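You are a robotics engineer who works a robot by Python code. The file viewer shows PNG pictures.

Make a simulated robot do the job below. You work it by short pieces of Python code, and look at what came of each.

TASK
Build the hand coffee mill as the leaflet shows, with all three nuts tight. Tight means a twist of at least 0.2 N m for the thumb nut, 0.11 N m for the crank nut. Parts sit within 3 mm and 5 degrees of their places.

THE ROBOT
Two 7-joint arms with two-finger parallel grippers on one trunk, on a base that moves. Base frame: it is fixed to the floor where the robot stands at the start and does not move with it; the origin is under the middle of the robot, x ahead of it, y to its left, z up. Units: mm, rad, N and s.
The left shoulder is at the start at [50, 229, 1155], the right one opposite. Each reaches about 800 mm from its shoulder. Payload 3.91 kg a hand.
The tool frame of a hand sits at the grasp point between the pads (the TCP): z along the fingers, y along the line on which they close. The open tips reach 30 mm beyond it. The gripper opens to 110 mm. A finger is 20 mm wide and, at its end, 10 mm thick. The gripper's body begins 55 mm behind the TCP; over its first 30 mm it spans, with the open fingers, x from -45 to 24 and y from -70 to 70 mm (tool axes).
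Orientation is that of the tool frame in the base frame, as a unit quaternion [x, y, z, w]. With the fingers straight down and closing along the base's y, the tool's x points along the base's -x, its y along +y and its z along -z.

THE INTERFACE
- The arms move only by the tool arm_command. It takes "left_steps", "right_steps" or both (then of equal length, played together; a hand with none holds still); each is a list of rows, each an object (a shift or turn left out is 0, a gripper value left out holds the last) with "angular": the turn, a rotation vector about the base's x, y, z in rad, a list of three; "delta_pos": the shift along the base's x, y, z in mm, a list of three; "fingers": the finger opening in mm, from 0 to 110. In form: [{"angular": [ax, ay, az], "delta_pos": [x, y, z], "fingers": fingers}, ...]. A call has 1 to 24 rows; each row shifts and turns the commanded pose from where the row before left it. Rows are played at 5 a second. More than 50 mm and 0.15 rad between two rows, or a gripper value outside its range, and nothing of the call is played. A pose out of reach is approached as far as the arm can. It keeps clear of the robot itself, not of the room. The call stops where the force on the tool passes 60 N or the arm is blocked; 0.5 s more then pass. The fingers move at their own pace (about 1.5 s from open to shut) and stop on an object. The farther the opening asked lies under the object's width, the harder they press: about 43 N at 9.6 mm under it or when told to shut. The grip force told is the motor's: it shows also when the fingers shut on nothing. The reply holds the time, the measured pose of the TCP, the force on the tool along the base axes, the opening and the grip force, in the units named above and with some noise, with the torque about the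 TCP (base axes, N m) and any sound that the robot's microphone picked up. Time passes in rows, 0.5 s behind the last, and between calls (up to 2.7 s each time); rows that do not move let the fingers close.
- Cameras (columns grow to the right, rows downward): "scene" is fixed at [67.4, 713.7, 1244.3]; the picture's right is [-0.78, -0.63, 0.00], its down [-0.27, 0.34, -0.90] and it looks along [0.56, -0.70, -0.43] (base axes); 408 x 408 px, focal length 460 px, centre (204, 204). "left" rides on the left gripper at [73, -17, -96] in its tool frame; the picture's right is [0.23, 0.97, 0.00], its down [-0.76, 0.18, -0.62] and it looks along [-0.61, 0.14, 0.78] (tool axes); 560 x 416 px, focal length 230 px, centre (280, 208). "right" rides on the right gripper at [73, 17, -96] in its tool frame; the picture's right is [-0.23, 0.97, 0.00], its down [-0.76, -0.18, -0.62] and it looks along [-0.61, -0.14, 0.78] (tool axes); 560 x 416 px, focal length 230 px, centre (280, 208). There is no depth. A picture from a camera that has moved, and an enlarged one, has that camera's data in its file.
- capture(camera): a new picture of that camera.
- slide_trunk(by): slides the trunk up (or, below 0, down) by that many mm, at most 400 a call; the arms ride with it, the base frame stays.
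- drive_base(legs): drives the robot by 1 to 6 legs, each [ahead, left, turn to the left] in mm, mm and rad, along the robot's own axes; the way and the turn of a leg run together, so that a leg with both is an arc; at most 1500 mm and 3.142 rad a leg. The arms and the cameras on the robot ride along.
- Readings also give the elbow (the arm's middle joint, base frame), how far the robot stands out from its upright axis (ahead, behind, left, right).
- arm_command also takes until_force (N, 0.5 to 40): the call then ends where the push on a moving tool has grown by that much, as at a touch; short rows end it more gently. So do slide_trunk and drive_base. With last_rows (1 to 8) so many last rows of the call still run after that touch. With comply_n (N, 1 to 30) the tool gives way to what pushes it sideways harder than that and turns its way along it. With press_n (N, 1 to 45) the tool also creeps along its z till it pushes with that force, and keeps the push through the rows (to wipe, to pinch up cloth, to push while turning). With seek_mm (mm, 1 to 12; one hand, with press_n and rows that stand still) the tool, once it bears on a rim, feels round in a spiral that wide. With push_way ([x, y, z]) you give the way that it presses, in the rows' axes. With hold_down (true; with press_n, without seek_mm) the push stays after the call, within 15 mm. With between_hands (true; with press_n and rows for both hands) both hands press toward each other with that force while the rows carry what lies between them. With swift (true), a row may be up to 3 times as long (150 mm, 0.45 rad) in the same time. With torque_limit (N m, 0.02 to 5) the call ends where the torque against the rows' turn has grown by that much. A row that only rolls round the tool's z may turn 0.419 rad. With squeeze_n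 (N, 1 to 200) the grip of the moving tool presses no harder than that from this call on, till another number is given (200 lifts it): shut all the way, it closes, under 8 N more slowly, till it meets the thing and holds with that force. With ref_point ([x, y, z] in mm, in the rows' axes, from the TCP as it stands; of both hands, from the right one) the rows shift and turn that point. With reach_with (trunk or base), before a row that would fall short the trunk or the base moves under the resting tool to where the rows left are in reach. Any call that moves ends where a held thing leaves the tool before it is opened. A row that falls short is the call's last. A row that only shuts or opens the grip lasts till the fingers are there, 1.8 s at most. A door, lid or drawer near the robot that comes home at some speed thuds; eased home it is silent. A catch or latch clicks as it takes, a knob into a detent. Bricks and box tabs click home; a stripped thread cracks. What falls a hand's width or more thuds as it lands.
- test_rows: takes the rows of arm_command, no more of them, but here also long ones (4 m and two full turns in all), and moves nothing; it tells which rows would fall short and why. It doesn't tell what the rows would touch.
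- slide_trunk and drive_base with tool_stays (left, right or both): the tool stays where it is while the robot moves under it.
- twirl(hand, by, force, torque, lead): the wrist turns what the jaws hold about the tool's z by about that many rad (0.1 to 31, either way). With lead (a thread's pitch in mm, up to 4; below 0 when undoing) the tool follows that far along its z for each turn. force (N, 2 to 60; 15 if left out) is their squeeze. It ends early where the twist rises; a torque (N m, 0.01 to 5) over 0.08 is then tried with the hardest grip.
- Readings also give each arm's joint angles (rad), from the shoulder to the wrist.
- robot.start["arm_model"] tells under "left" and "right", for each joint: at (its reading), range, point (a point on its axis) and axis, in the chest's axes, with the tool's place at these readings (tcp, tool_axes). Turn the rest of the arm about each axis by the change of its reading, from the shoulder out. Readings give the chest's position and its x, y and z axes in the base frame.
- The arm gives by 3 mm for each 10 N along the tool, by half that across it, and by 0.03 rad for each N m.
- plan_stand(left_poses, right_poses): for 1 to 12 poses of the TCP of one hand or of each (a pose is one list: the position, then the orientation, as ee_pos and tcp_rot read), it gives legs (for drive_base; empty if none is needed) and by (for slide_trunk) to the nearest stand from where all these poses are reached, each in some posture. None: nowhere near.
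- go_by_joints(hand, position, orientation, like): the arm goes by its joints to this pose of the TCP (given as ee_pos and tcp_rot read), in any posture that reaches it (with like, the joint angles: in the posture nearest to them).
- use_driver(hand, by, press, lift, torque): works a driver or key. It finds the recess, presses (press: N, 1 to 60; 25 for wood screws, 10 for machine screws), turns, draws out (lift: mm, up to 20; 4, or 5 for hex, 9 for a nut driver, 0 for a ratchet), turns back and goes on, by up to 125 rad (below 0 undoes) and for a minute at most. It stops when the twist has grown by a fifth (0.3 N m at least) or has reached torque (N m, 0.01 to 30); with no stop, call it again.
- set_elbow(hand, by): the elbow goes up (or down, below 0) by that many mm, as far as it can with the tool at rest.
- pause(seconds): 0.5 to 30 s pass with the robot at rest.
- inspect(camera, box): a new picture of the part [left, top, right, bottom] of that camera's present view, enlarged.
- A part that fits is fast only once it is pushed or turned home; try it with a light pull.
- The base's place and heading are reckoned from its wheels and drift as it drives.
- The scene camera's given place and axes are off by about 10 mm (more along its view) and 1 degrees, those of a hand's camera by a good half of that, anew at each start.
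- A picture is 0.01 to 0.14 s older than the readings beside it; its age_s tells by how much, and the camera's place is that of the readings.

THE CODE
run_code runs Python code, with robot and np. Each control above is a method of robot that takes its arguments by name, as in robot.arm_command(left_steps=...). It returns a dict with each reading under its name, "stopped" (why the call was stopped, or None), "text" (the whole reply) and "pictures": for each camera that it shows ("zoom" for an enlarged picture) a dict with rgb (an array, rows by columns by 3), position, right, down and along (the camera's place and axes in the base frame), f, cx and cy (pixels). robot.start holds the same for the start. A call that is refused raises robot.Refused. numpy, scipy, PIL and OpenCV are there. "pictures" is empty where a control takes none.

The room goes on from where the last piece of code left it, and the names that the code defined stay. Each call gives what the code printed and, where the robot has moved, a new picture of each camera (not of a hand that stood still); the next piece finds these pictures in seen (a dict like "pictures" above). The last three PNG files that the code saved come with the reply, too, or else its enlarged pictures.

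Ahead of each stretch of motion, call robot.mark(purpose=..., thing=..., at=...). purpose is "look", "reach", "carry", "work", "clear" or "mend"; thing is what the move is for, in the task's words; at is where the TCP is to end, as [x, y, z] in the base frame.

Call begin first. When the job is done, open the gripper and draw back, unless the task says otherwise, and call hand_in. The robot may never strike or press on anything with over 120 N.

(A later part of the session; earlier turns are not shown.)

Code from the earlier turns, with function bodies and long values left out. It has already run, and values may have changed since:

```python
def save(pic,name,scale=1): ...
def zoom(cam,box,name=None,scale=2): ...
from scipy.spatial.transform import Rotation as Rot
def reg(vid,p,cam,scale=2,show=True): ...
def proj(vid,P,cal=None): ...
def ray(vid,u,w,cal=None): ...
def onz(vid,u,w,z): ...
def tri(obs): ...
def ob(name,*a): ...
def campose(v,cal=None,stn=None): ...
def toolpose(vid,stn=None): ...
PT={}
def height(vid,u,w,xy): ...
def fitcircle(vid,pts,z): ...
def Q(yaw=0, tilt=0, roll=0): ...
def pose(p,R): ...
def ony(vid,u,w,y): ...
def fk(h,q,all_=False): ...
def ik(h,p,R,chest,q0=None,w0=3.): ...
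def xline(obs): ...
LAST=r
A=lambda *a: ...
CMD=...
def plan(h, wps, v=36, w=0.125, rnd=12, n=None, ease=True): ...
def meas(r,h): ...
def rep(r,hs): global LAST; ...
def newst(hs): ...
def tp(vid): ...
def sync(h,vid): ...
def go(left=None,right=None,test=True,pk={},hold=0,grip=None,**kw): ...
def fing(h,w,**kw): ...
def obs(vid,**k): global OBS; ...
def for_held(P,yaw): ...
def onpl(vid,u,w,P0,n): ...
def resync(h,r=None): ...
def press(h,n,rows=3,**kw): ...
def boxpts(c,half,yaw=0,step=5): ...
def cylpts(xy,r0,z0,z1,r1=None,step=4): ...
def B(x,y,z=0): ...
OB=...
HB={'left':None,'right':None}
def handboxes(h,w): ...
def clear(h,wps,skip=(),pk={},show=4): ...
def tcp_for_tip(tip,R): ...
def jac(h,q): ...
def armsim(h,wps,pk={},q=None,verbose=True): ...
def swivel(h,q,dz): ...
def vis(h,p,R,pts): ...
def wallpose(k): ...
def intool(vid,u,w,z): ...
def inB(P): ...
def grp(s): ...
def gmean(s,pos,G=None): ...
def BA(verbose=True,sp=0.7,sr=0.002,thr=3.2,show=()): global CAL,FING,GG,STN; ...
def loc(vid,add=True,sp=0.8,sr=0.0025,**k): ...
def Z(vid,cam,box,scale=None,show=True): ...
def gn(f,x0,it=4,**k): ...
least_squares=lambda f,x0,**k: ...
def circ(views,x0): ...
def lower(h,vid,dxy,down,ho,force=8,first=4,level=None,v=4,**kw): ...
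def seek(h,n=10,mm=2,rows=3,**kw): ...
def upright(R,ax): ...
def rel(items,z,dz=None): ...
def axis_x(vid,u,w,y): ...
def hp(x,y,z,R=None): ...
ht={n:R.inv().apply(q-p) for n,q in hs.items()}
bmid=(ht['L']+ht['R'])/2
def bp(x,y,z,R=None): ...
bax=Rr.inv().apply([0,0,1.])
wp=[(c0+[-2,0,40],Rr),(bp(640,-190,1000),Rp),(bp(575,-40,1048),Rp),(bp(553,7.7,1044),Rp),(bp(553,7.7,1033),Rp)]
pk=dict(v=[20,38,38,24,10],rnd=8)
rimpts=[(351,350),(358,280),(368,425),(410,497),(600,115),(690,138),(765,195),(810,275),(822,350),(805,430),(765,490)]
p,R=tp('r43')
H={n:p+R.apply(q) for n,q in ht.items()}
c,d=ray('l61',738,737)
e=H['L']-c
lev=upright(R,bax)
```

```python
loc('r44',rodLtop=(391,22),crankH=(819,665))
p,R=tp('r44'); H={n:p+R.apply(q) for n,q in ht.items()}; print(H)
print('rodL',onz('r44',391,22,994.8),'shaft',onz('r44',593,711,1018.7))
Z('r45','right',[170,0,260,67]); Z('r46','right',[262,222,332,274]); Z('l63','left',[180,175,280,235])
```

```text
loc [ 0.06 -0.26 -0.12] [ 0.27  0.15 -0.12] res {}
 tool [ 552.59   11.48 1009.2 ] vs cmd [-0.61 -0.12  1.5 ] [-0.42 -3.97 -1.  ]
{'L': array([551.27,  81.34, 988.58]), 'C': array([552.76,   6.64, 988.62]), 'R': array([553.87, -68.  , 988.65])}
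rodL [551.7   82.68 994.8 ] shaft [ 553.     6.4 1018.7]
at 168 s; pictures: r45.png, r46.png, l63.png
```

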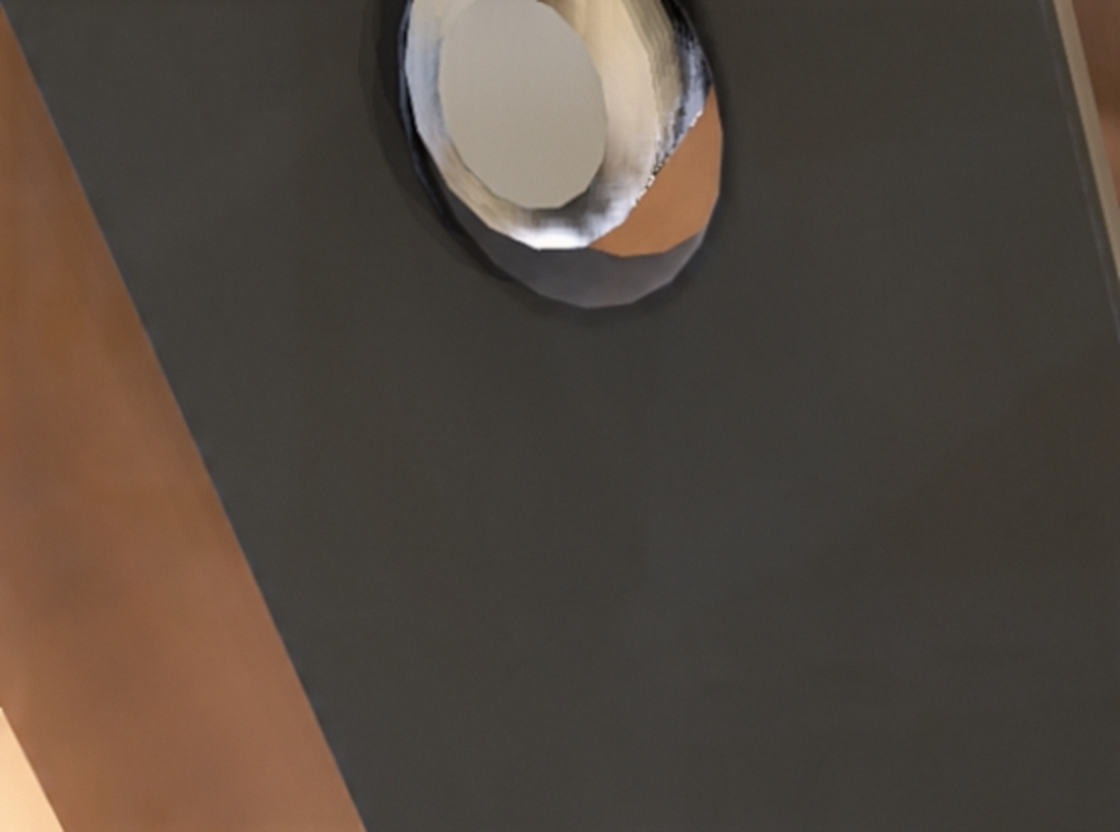

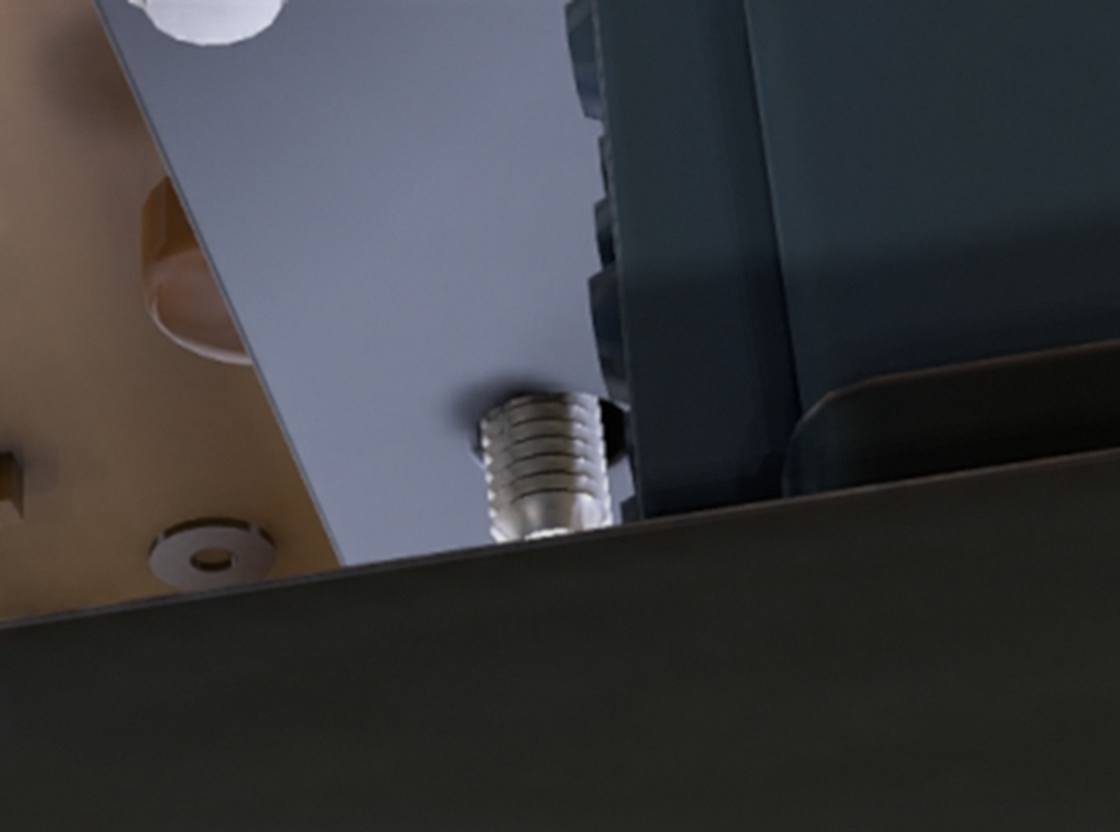

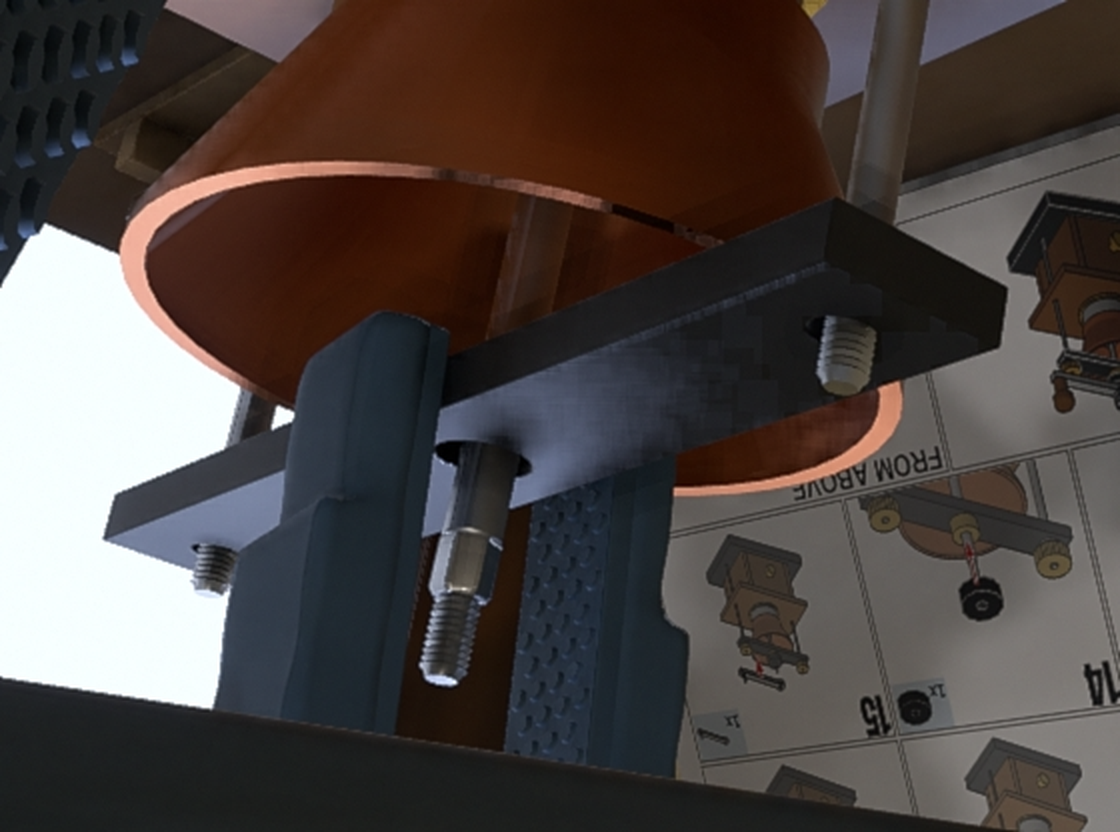

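```python
resync('right'); c,R_=CMD['right']
z0=LAST['right_ee_pos'][2]
r=go(right=[(c+[0.0,1.2,0.6],None),(c+[0.0,1.2,-13],None)],pk=dict(v=[1.0,3],rnd=0),until_force=8)
print('sank',z0-r['right_ee_pos'][2])
if r['stopped']: resync('right')
Z('r47','right',[90,0,440,260]); Z('l64','left',[180,165,280,235])
```

```text
right p [ 551.8   13.2 1000. ] dp [-1.4  0.4  5.3] dR [ 0.27 -6.17 -3.79] F [0.0, -0.4, -2.1] M [0.0, 0.01, 0.01] w 25.3 g 43.5 
   q [ 1.93  0.73 -1.87  2.04 -1.42  1.56 -0.32] el [441.6, -229.9, 1233.9]
t 170.3 stopped stopped in row 8 (right hand): the force on the tool changed by as much as was asked; the commanded pose now lies on the row's line, as far along as the tool got chest [159.5, 189.1, 1153.9] ["right joints allow a turn about the tool's z of: [3.316, -2.618]", "stopped in row 8 (right hand): the force on the tool changed by as much as was asked; the commanded pose now lies on the row's line, as far along as the tool got"]
sank 7.7000000000000455
at 170 s; pictures: scene, right, r47.png, l64.png
```

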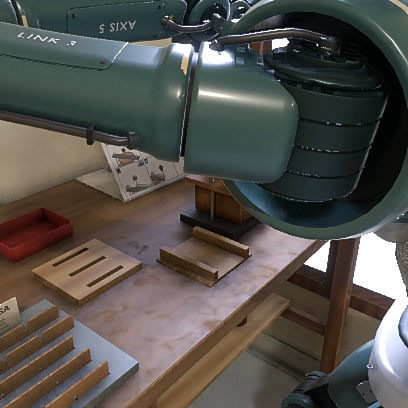

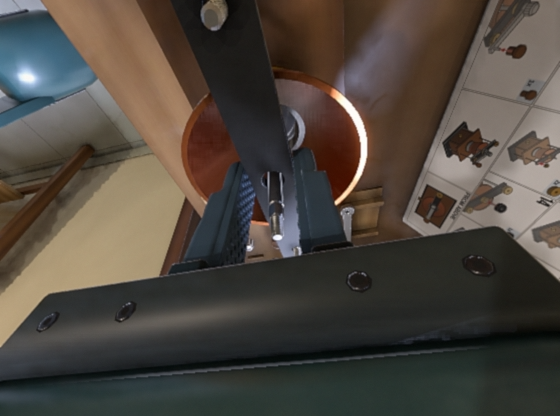

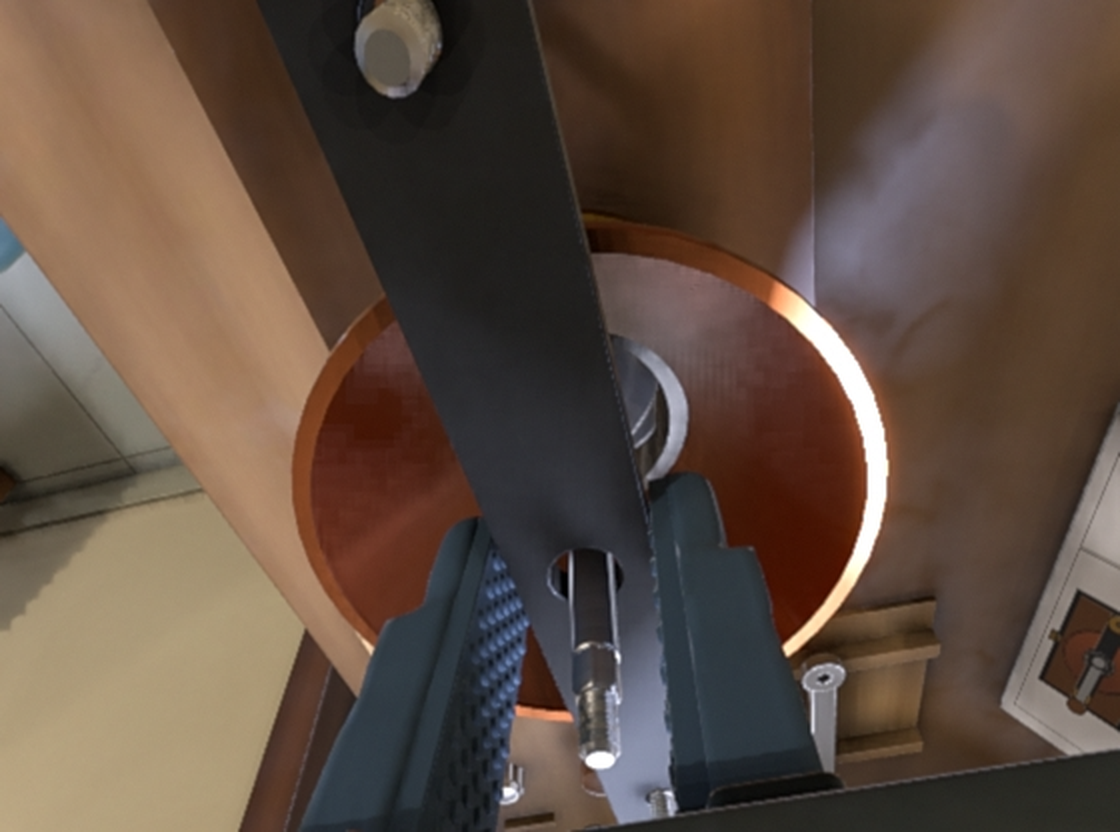

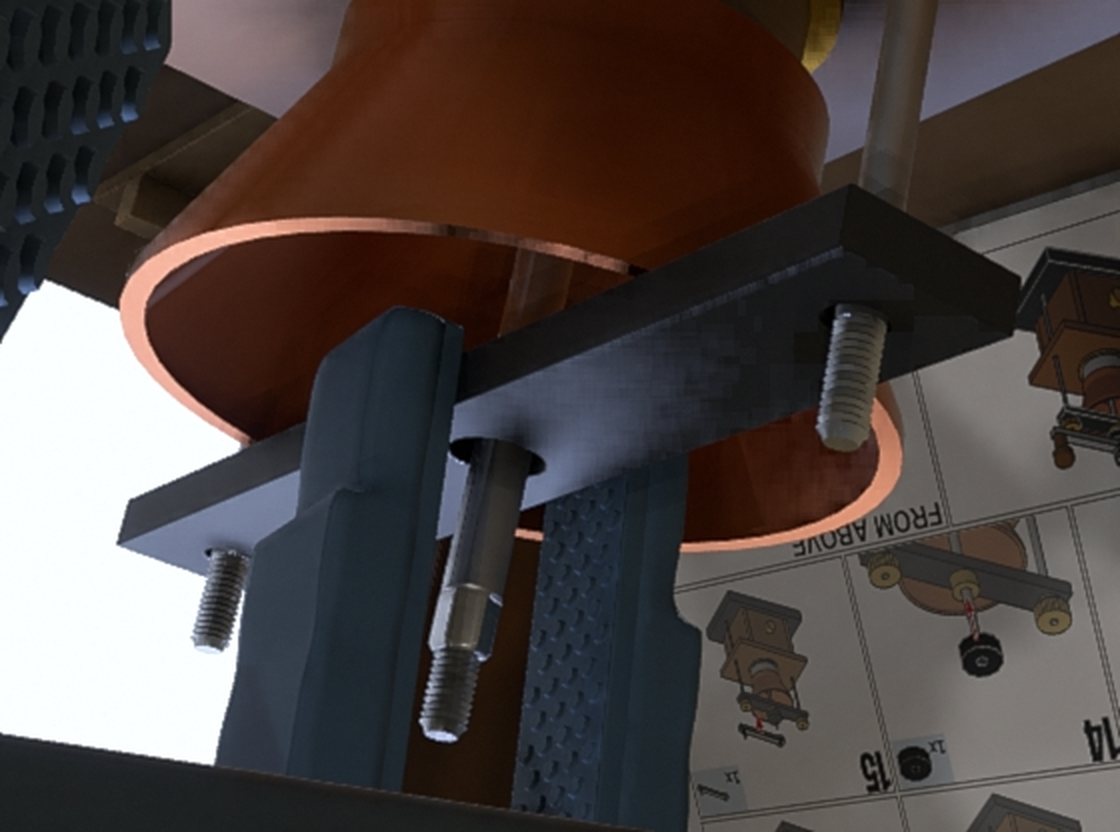

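```python
loc('r47',rodLtop=(386,58),crankH=(823,678))
sync('right','r47'); HB['right']=None
p,R=tp('r47'); print({n:p+R.apply(q) for n,q in ht.items()})
OB['bridge']=boxpts(A(553,7.7,976),A(13.5,88,4),1.0)
c0=CMD['right'][0]
Rv=Q(-90,0)
ph=A(554.9,-221.0,815.7+30+9)-A(1,0.5,2.0)
wp=[(c0+[0,0,30],None,36),(c0+[0,-10,64],None),(A(552,-150,1050),Rv),(A(553,-215,950),Rv),(ph+[0,0,25],Rv),(ph,Rv)]
pk=dict(v=[18,26,38,38,30,12],rnd=10)
robot.mark(purpose='clear',thing='bridge',at=(c0+[0,-10,64]).tolist())
fing('right',36)
clear('right',wp,pk=pk,show=6)
robot.mark(purpose='reach',thing='second bush',at=(ph-[0,0,6]).tolist())
go(right=wp,pk=pk)
Z('r48','right',[90,20,440,280]); Z('l65','left',[180,165,280,235])
```

```text
loc [ 0.34 -0.38  0.08] [-0.58 -0.61  0.6 ] res {}
 tool [552.14  12.89 999.88] vs cmd [ 0.34 -0.31 -0.12] [-2.61 -4.77 -1.01]
sync [ 0.34 -0.31 -0.12] [-2.61 -4.77 -1.01]
{'L': array([550.83,  82.7 , 979.11]), 'C': array([552.33,   8.  , 979.31]), 'R': array([553.44, -66.64, 979.51])}
right p [ 553.8   12.1 1001. ] dp [ 1.66 -0.79  1.12] dR [ 2.87 -1.15  0.05] F [0.2, -0.6, -0.5] M [-0.01, 0.01, 0.01] w 36.5 g 0.1 
   q [ 1.93  0.73 -1.87  2.04 -1.42  1.56 -0.33] el [439.5, -233.0, 1233.4]
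t 170.8 stopped None chest [159.5, 189.0, 1154.1] ["right joints allow a turn about the tool's z of: [3.316, -2.618]"]
right 17 rows; bridge/tip1 4@0, tray/tip1 7@16, knob/fin-1 13@15, shaft/fin1 14@0, hopper/tip-1 19@0, nuts/tip-1 19@15, table/tip1 22@16, cone/tip-1 31@0
right p [ 553.6 -221.6  851.5] dp [-0.3 -0.1 -1.2] dR [5.66 0.   2.83] F [0.5, 0.6, -0.1] M [0.01, 0.03, -0.02] w 36.5 g 0.0 
   q [ 1.64  1.33 -2.03  1.81 -1.65  1.19 -1.08] el [300.1, -336.4, 1156.2]
t 174.7 stopped None chest [159.5, 190.1, 1157.7] ["right joints allow a turn about the tool's z of: [4.014, -1.92]"]
at 175 s; pictures: scene, right, r48.png, l65.png
```

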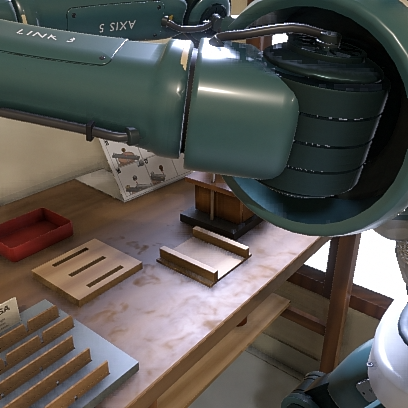

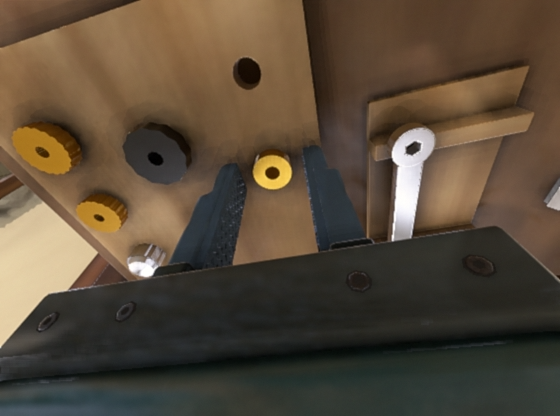

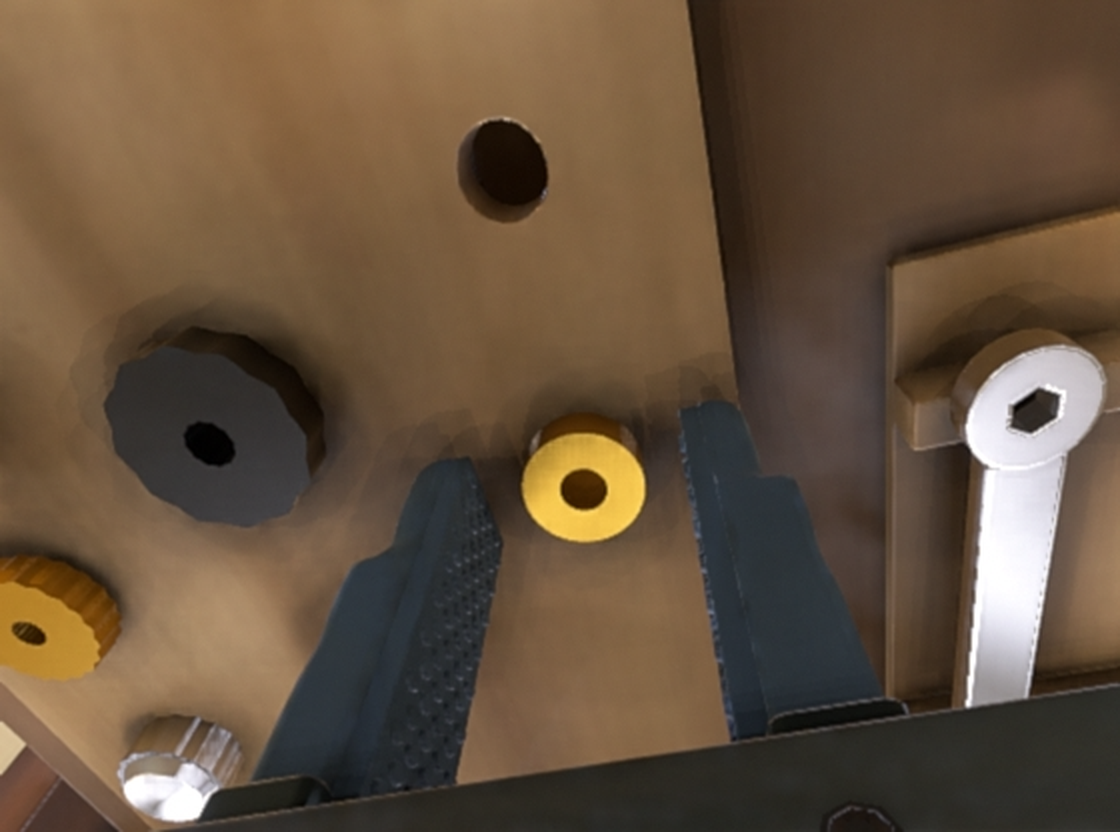

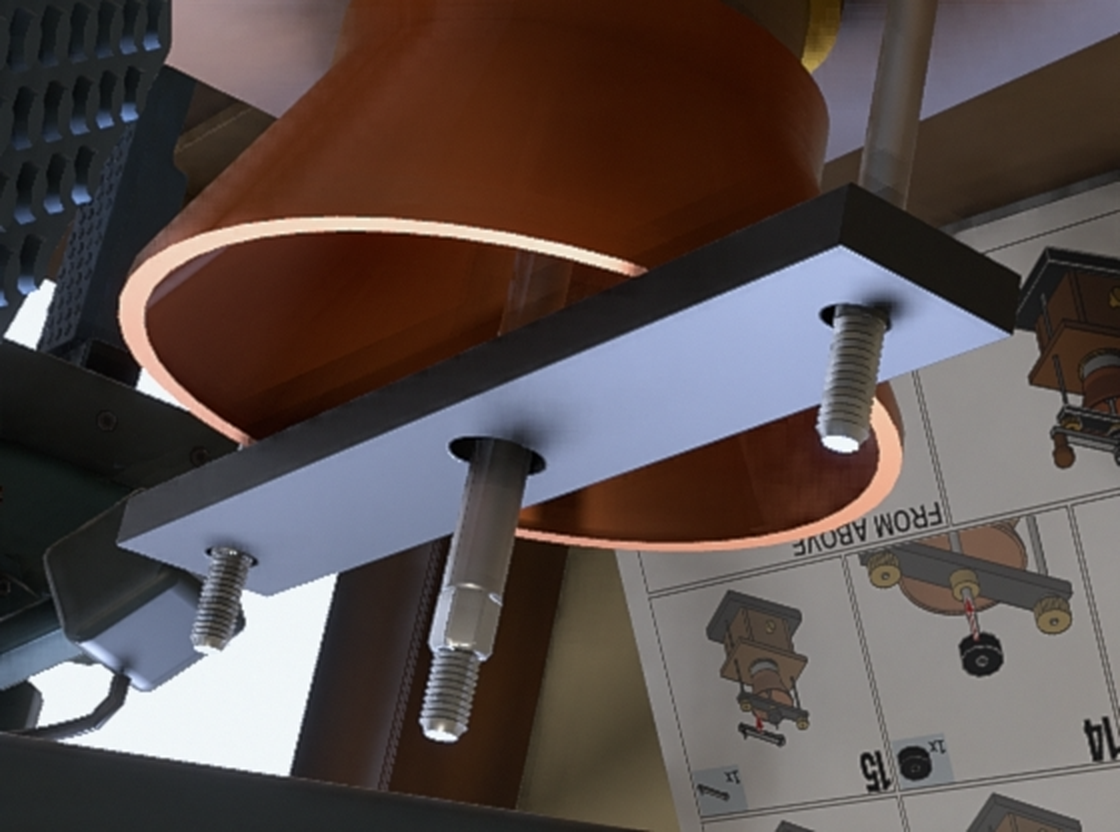

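```python
for n in ['bushB','wheel','crankH','nutB']: print(n,proj('r48',PT[n]))
PT['holeA']=A(554.7,-171.1,815.7); print(proj('r48',PT['holeA']))
loc('r48',bushB=(584,487),wheel=(209,443),crankH=(1035,410),nutB=(28,633))
p,R=tp('r48'); print(R.inv().apply(PT['bushB']-p))
print('wheel',fitcircle('r48',[(104,410),(122,365),(165,346),(215,354),(265,385),(298,430),(308,478),(290,512),(248,526),(197,519),(148,493),(114,452)],825.9),fitcircle('r48',[(184,437),(198,421),(222,428),(235,450),(220,466),(195,458)],825.9))
Z('r49','right',[0,100,200,290])
```

```text
bushB [583.19 487.38]
wheel [210.32 441.1 ]
crankH [1032.78  407.54]
nutB [ 29.07 630.21]
[502.53 170.77]
loc [-0.13  0.02 -0.53] [ 0.21 -0.31 -0.1 ] res {}
 tool [ 555.19 -221.09  852.08] vs cmd [ 1.29  0.41 -0.62] [2.61 0.01 5.16]
[ 0.02 -0.31 27.09]
wheel (array([ 494.27, -197.7 ]), np.float64(16.712387637667735), np.float64(0.3451114659273564)) (array([ 494.56, -197.66]), np.float64(4.227256418282439), np.float64(0.09597653729972233))
at 175 s; pictures: r49.png
```

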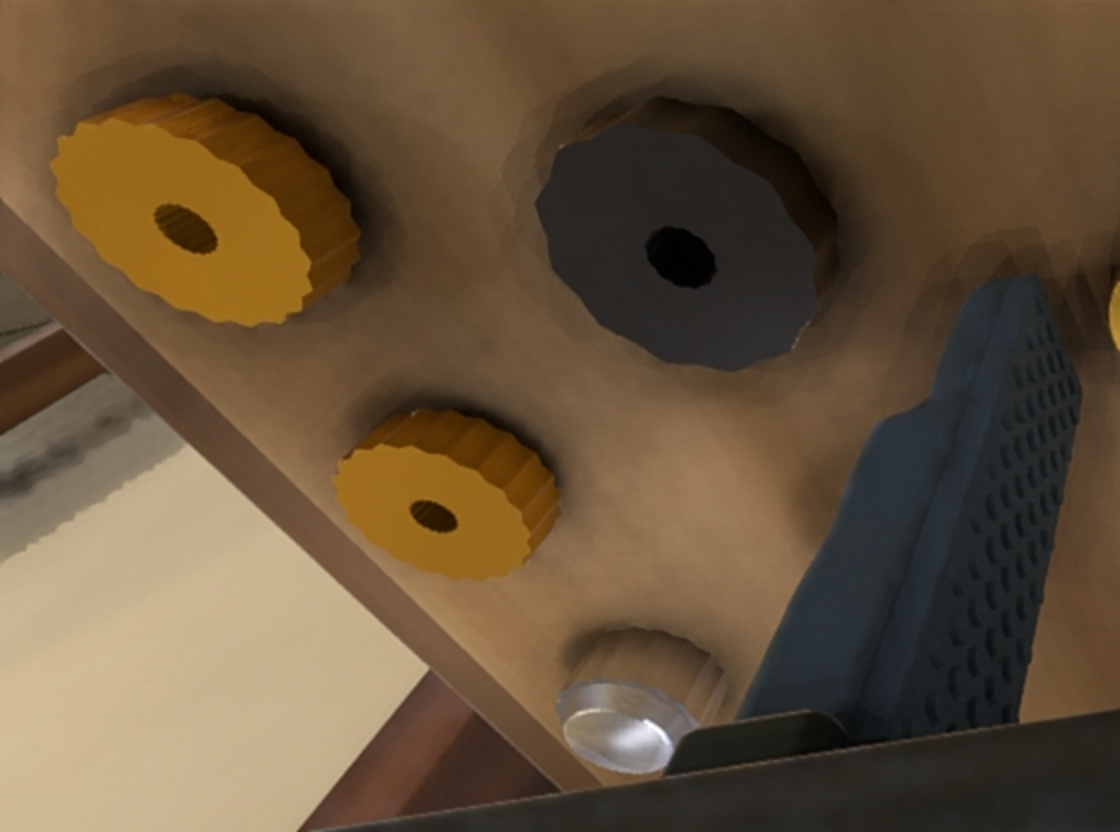

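```python
sync('right','r48'); c0=CMD['right'][0]
go(right=[(c0+[-0.2,0,-4.6],None,30)],pk=dict(v=3),grip=8)
Z('r50','right',[90,20,440,280])
```

```text
sync [ 1.29  0.41 -0.62] [2.61 0.01 5.16]
right p [ 553.8 -220.8  846.8] dp [-1.19  0.29 -0.68] dR [ 3.05  0.   -2.33] F [0.5, -0.7, 0.4] M [-0.01, 0.0, -0.01] w 20.8 g 43.4 
   q [ 1.63  1.33 -2.03  1.81 -1.65  1.18 -1.08] el [302.7, -339.0, 1153.8]
t 176.4 stopped None chest [159.4, 190.1, 1157.7] ["right joints allow a turn about the tool's z of: [4.014, -1.92]"]
at 176 s; pictures: scene, right, r50.png
```

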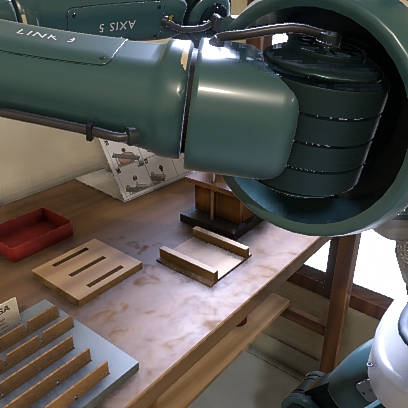

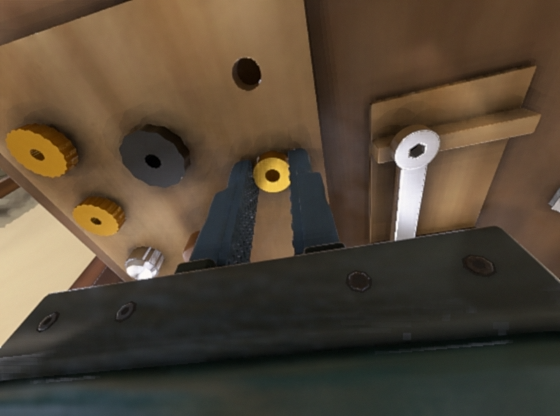

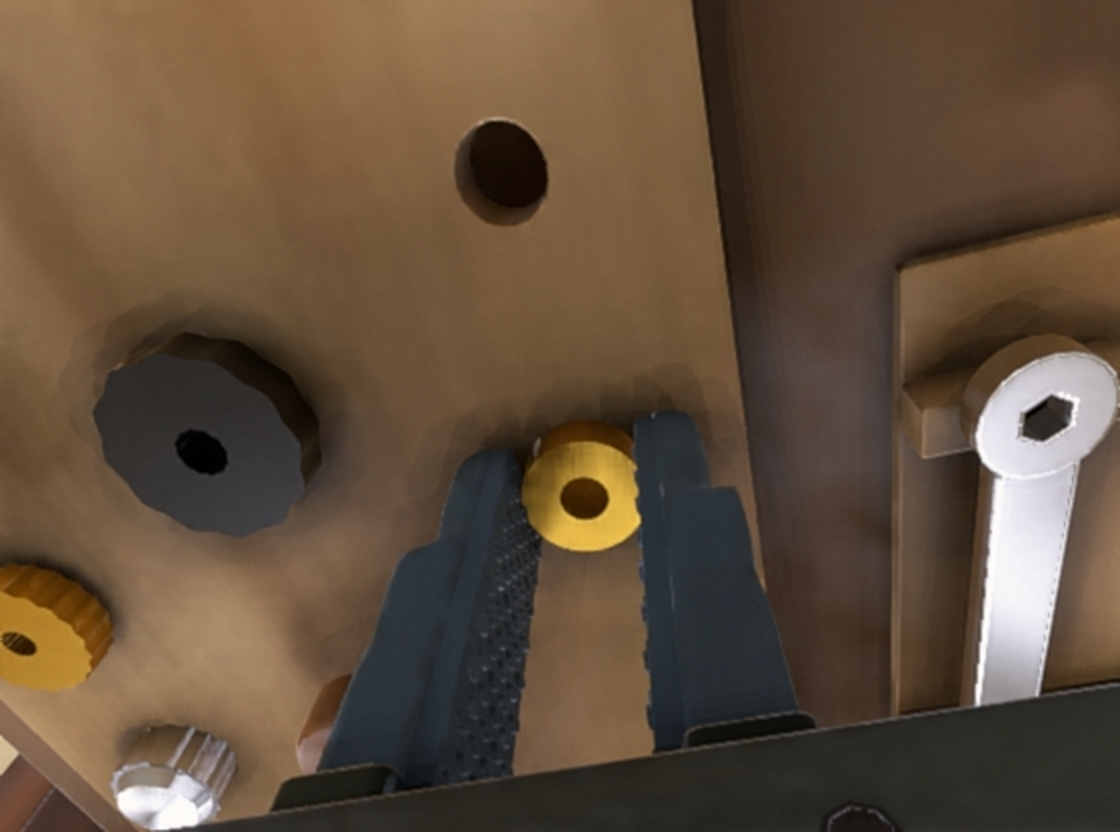

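```python
loc('r50',wheel=(202,452),crankH=(1049,417),nutB=(17,643),holeA=(502,172))
p,R=tp('r50'); bo=R.inv().apply(onz('r50',584,498,825.0)-p); print(bo)
sync('right','r50'); Rr=CMD['right'][1]; bax=Rr.inv().apply([0,0,1.])
loc('l65',rodLtop=(843,443),rodRtop=(208,648))
for z in (979,979.5,980): print(z,[np.round(onz('l65',*uv,z),1) for uv in [(855,317),(497,454),(232,557)]])
print('shaft',onz('l65',443,735,1018.7))
def hq(x,y,z,o,R): return A(x,y,z)-R.apply(o)
BIAS=A(0.5,0.3,2.3)
HB['right']=(bo+[0,0,8.5],A(11,11,8.5),Rot.identity(),21)
c0=CMD['right'][0]
wp=[(c0+[0,0,22],Rr),(c0+[0,15,110],Rr),(hq(553,-120,1040,bo,Rr),Rr),(hq(553,-5,1056,bo,Rr),Rr),(hq(553,7.7,1050,bo,Rr)+BIAS,Rr),(hq(553,7.7,1040,bo,Rr)+BIAS,Rr)]
pk=dict(v=[14,34,38,36,16,8],rnd=6)
clear('right',wp,pk=pk,show=6)
robot.mark(purpose='carry',thing='second bush',at=hq(553,7.7,989,bo,Rr).tolist())
go(right=wp,pk=pk)
Z('r51','right',[90,0,440,260]); Z('l66','left',[180,165,280,239])
```

```text
loc [-0.93  0.32 -0.42] [ 0.49  1.1  -0.42] res {}
 tool [ 554.77 -221.38  848.23] vs cmd [-0.22 -0.29  0.75] [ 1.05  0.88 -0.43]
[ 0.36 -0.05 23.23]
sync [-0.22 -0.29  0.75] [ 1.05  0.88 -0.43]
loc [-0.95 -0.29 -0.86] [-1.9  -0.09 -0.17] res {'bFR': [-0.9, 3.4]}
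 tool [ 471.35  213.22 1053.13] vs cmd [ 1.35 -1.78 -1.87] [0.37 2.83 5.2 ]
979 [array([551.5,  81.7, 979. ]), array([553.2,   6.5, 979. ]), array([555.3, -69.3, 979. ])]
979.5 [array([550.8,  82.5, 979.5]), array([552.6,   7.6, 979.5]), array([554.7, -67.8, 979.5])]
980 [array([550.2,  83.4, 980. ]), array([551.9,   8.8, 980. ]), array([554. , -66.4, 980. ])]
shaft [ 553.14    8.43 1018.7 ]
right 15 rows; tray/held 0@0, shaft/held 6@14, table/held 8@0, knob/fin-1 19@0, nuts/fin-1 26@0, rodR/held 34@9, bridge/cam 34@3, crank/fin1 47@0
right p [ 553.1    7.  1064.9] dp [-0.47 -0.56 -0.63] dR [ 1.99 -0.87 -4.72] F [0.3, -0.1, 0.0] M [0.01, 0.02, 0.03] w 20.8 g 42.7 
   q [ 2.02  0.84 -1.77  2.01 -1.24  1.57 -0.44] el [408.3, -259.4, 1248.3]
t 179.7 stopped None chest [160.2, 190.9, 1153.2] ["right joints allow a turn about the tool's z of: [3.665, -2.618]"]
at 180 s; pictures: scene, right, r51.png, l66.png
```

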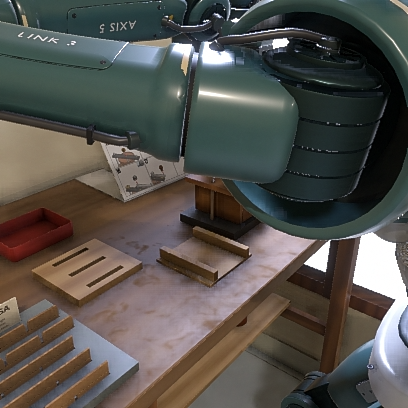

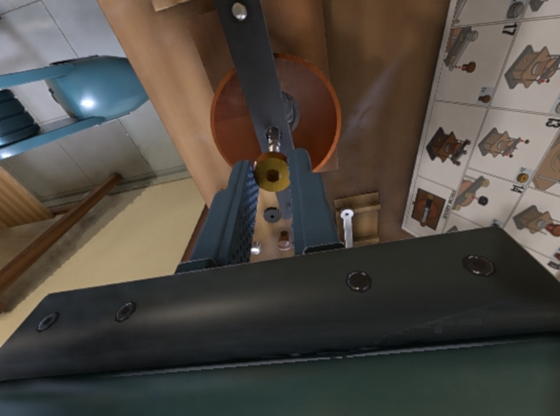

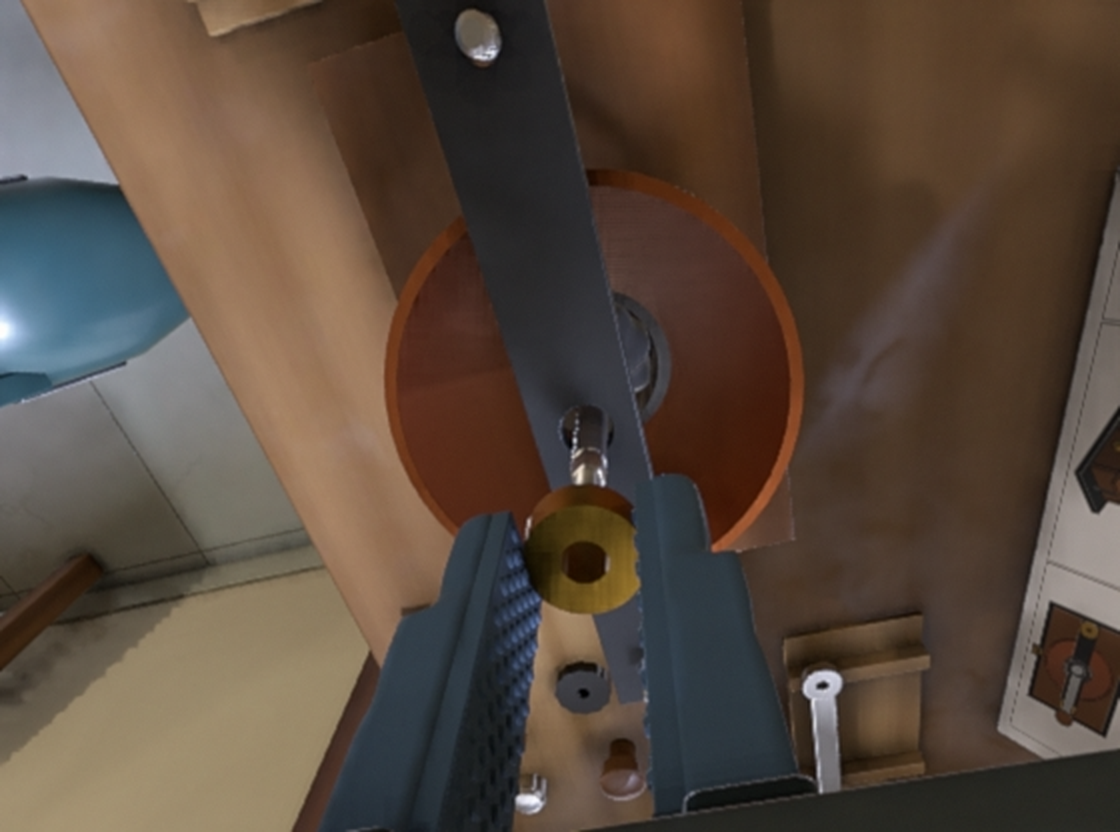

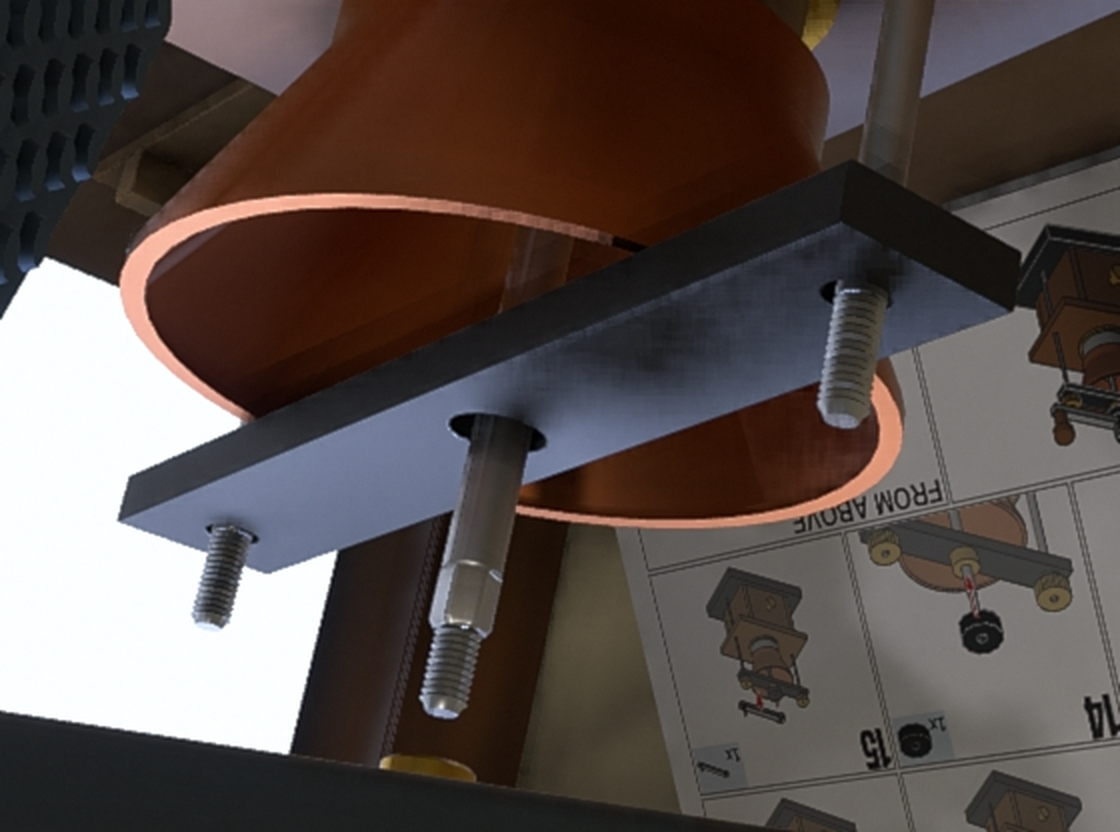

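```python
for n in ['rodLtop','uFL','uBR','crankH','wheel','tFL']: print(n,proj('r51',PT[n]))
loc('r51',rodLtop=(475,36),uFL=(308,63),uBR=(794,539),crankH=(822,685),wheel=(582,692))
p,R=tp('r51'); bt=p+R.apply(bo); bb=bt-17*R.apply(bax); print('bush top',bt,'bottom',bb,R.apply(bax))
print('hole',onz('r51',586,430,979.5),'shaft at 1010',onz('r51',589,478,1010))
c,d=ray('l66',428,771); e=bb-c; print('left miss',(c+d*(e@d)/(d@d))-bb, proj('l66',bb))
print('shaft',onz('l66',443,711,1018.7), 'rod',proj('l66',PT['rodLtop']))
print('rim',fitcircle('r51',[(385,380),(400,298),(450,228),(405,465),(440,528),(620,170),(700,195),(770,265),(804,380),(785,470),(745,532)],971.5))
```

```text
rodLtop [472.9   33.56]
uFL [309.39  66.24]
uBR [796.78 538.58]
crankH [822.33 685.37]
wheel [583.17 693.1 ]
tFL [404.14 627.74]
loc [-0.15  0.55 -0.01] [-2.16 -0.53  2.4 ] res {'uFL': [1.2, 2.3]}
 tool [ 553.43    7.38 1066.16] vs cmd [-0.15 -0.18  0.63] [-0.33 -0.21  2.03]
bush top [ 553.36    7.82 1042.93] bottom [ 553.36    7.81 1025.93] [-0.  0.  1.]
hole [552.11   8.21 979.5 ] shaft at 1010 [ 553.74    8.91 1010.  ]
left miss [-0.09 -0.18  0.47] [430.14 767.48]
shaft [ 552.9     8.77 1018.7 ] rod [841.55 418.83]
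rim (array([554.13,   7.82]), np.float64(52.24289098861184), np.float64(0.9598958882433877))
at 180 s; pictures: none, as the robot has not moved
```

```python
lower('right','r51',(-0.5,0.3),59,bo,force=6,first=5,v=4.5)
Z('r52','right',[90,0,440,260]); Z('l67','left',[180,165,280,239])
```

```text
sync [-0.15 -0.18  0.63] [-0.33 -0.21  2.03]
right p [ 550.4    6.6 1019.9] dp [-2.53 -1.08 12.74] dR [ 2.32 -0.67 -1.1 ] F [0.6, -0.6, 0.2] M [0.0, 0.02, 0.0] w 20.8 g 42.6 
   q [ 1.94  0.85 -1.81  2.06 -1.34  1.49 -0.41] el [415.9, -260.7, 1229.2]
t 183.2 stopped stopped in row 15 (right hand): the force on the tool changed by as much as was asked; the commanded pose now lies on the row's line, as far along as the tool got chest [160.1, 191.0, 1153.2] ["right joints allow a turn about the tool's z of: [3.491, -2.618]", "stopped in row 15 (right hand): the force on the tool changed by as much as was asked; the commanded pose now lies on the row's line, as far along as the tool got"]
sank 45.000000000000114
at 183 s; pictures: scene, right, r52.png, l67.png
```

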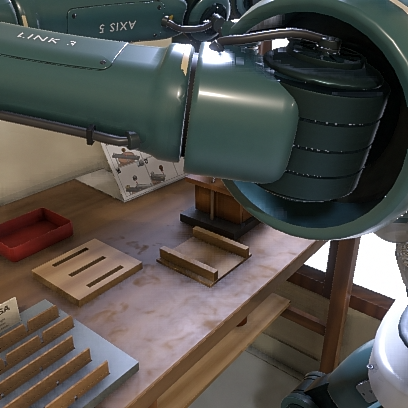

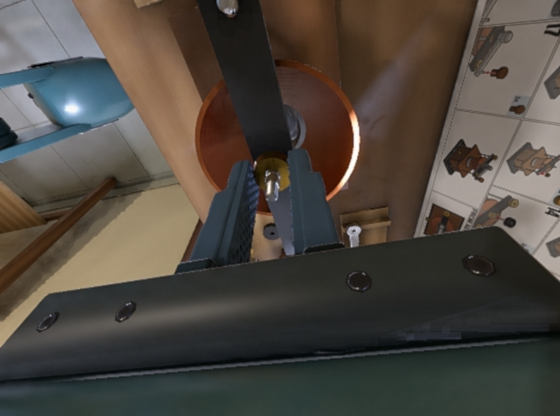

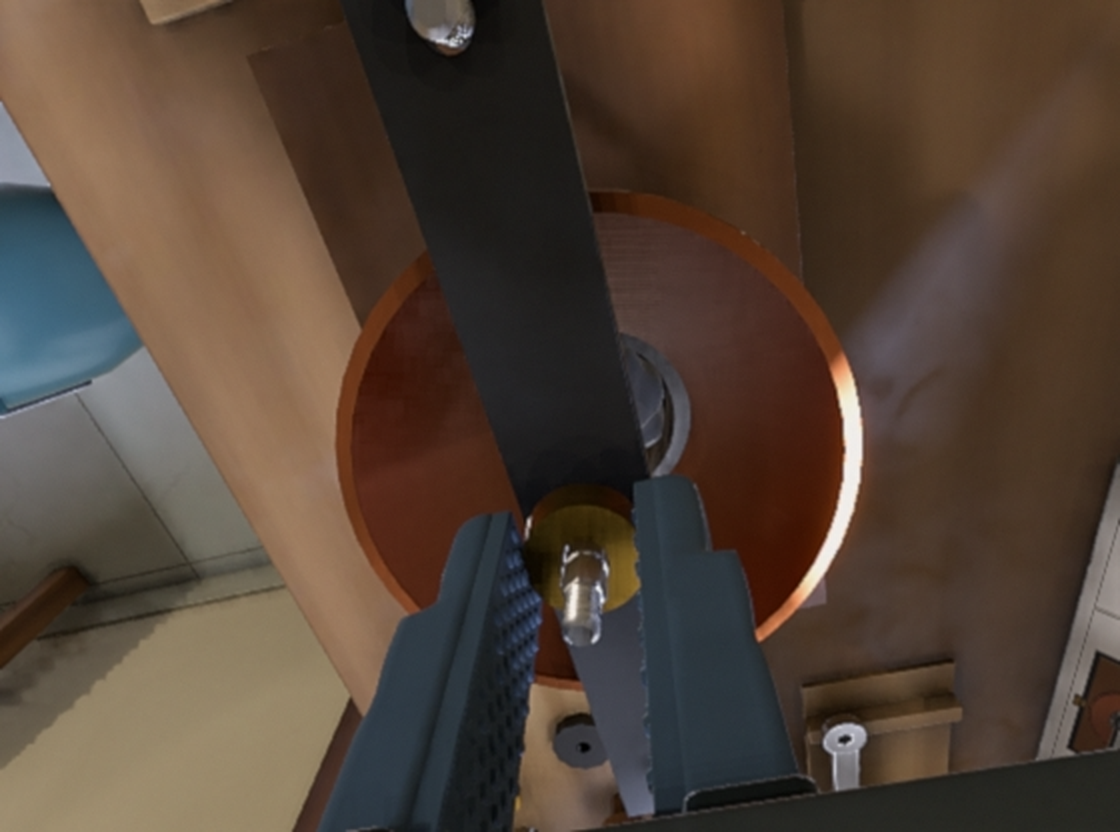

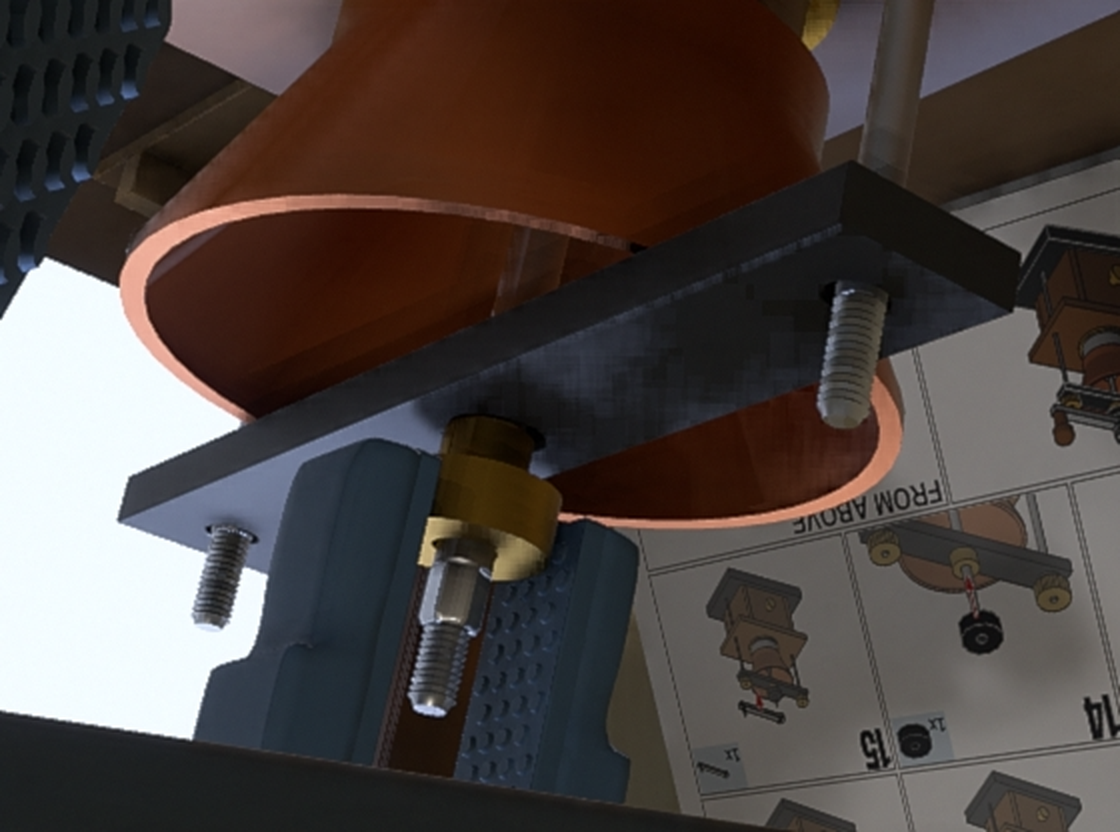

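```python
loc('r52',rodLtop=(432,11),uFL=(248,58),uBR=(826,604),crankH=(844,740),wheel=(583,748))
p,R=tp('r52'); bt=p+R.apply(bo); bb=bt-17*R.apply(bax); print('bush top',bt,'bottom',bb,R.apply(bax))
print('shaft r',onz('r52',581,634,1018.7),'l',onz('l67',432,710,1018.7),tri([('r52',581,634),('l67',432,710)]))
print('left pred',proj('l67',bt),proj('l67',bb),'hole',proj('l67',A(552.3,7.9,979.5)))
Z('l68','left',[208,192,240,216])
```

```text
loc [-0.36  1.1  -0.19] [ 0.19 -1.07  2.14] res {}
 tool [ 551.69    7.71 1019.99] vs cmd [1.29 1.11 0.09] [-0.23 -0.84 -0.08]
bush top [551.64   8.14 996.76] bottom [551.66   8.13 979.76] [-0.  0.  1.]
shaft r [ 551.77    8.27 1018.7 ] l [ 551.85    7.83 1018.7 ] (array([ 551.71,    8.23, 1018.76]), [0.09312529512318288, 0.0931252951229572])
left pred [467.05 548.86] [493.15 429.99] hole [496.58 430.29]
at 183 s; pictures: l68.png
```

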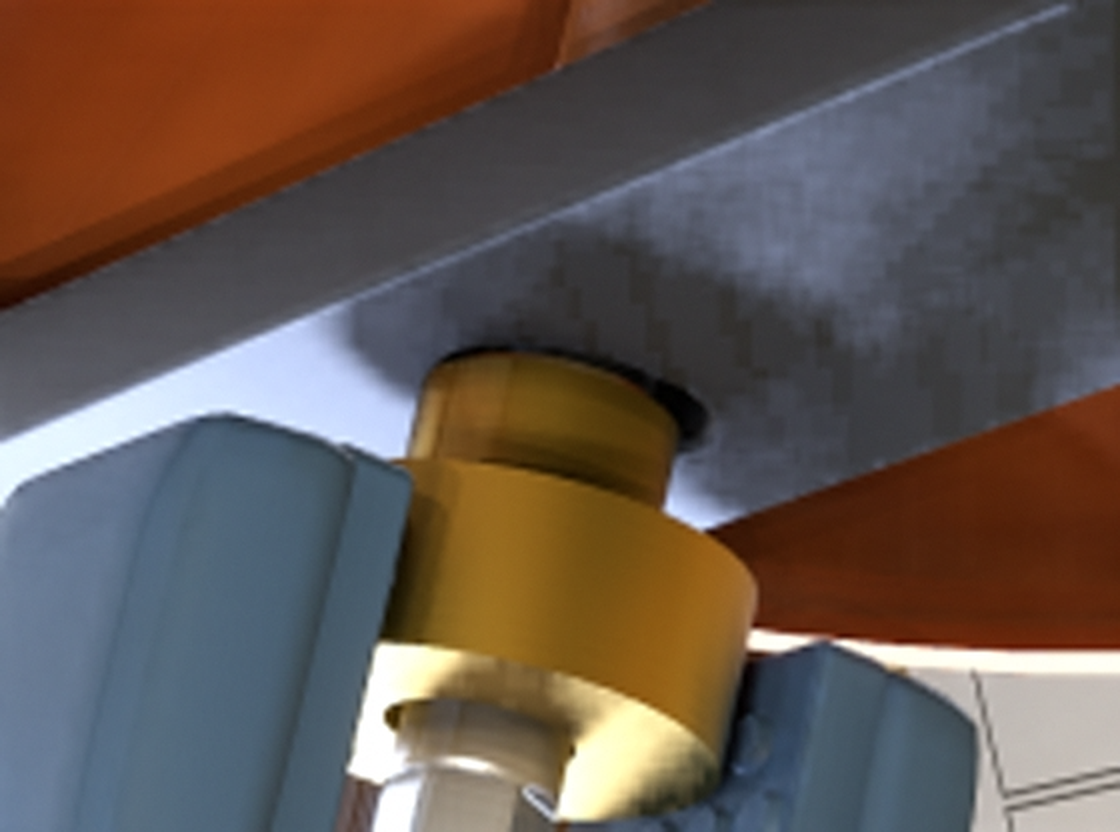

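```python
resync('right'); c,R_=CMD['right']
z0=LAST['right_ee_pos'][2]
r=go(right=[(c+[0.9,0.1,0.3],None),(c+[1.0,0.1,-11],None)],pk=dict(v=[0.9,3],rnd=0),until_force=8)
print('sank',z0-r['right_ee_pos'][2])
if r['stopped']: resync('right')
Z('r53','right',[90,0,440,260]); Z('l69','left',[180,165,280,239])
```

```text
right p [ 553.5    7.8 1011.4] dp [2.1 1.1 2.5] dR [ 3.73  0.75 -2.52] F [-1.5, 0.1, 6.2] M [0.01, 0.06, -0.01] w 20.8 g 43.2 
   q [ 1.92  0.85 -1.82  2.05 -1.36  1.48 -0.41] el [413.7, -259.3, 1222.7]
t 184.8 stopped None chest [159.6, 190.5, 1153.9] ["right joints allow a turn about the tool's z of: [3.665, -2.618]"]
sank 8.5
at 185 s; pictures: scene, right, r53.png, l69.png
```

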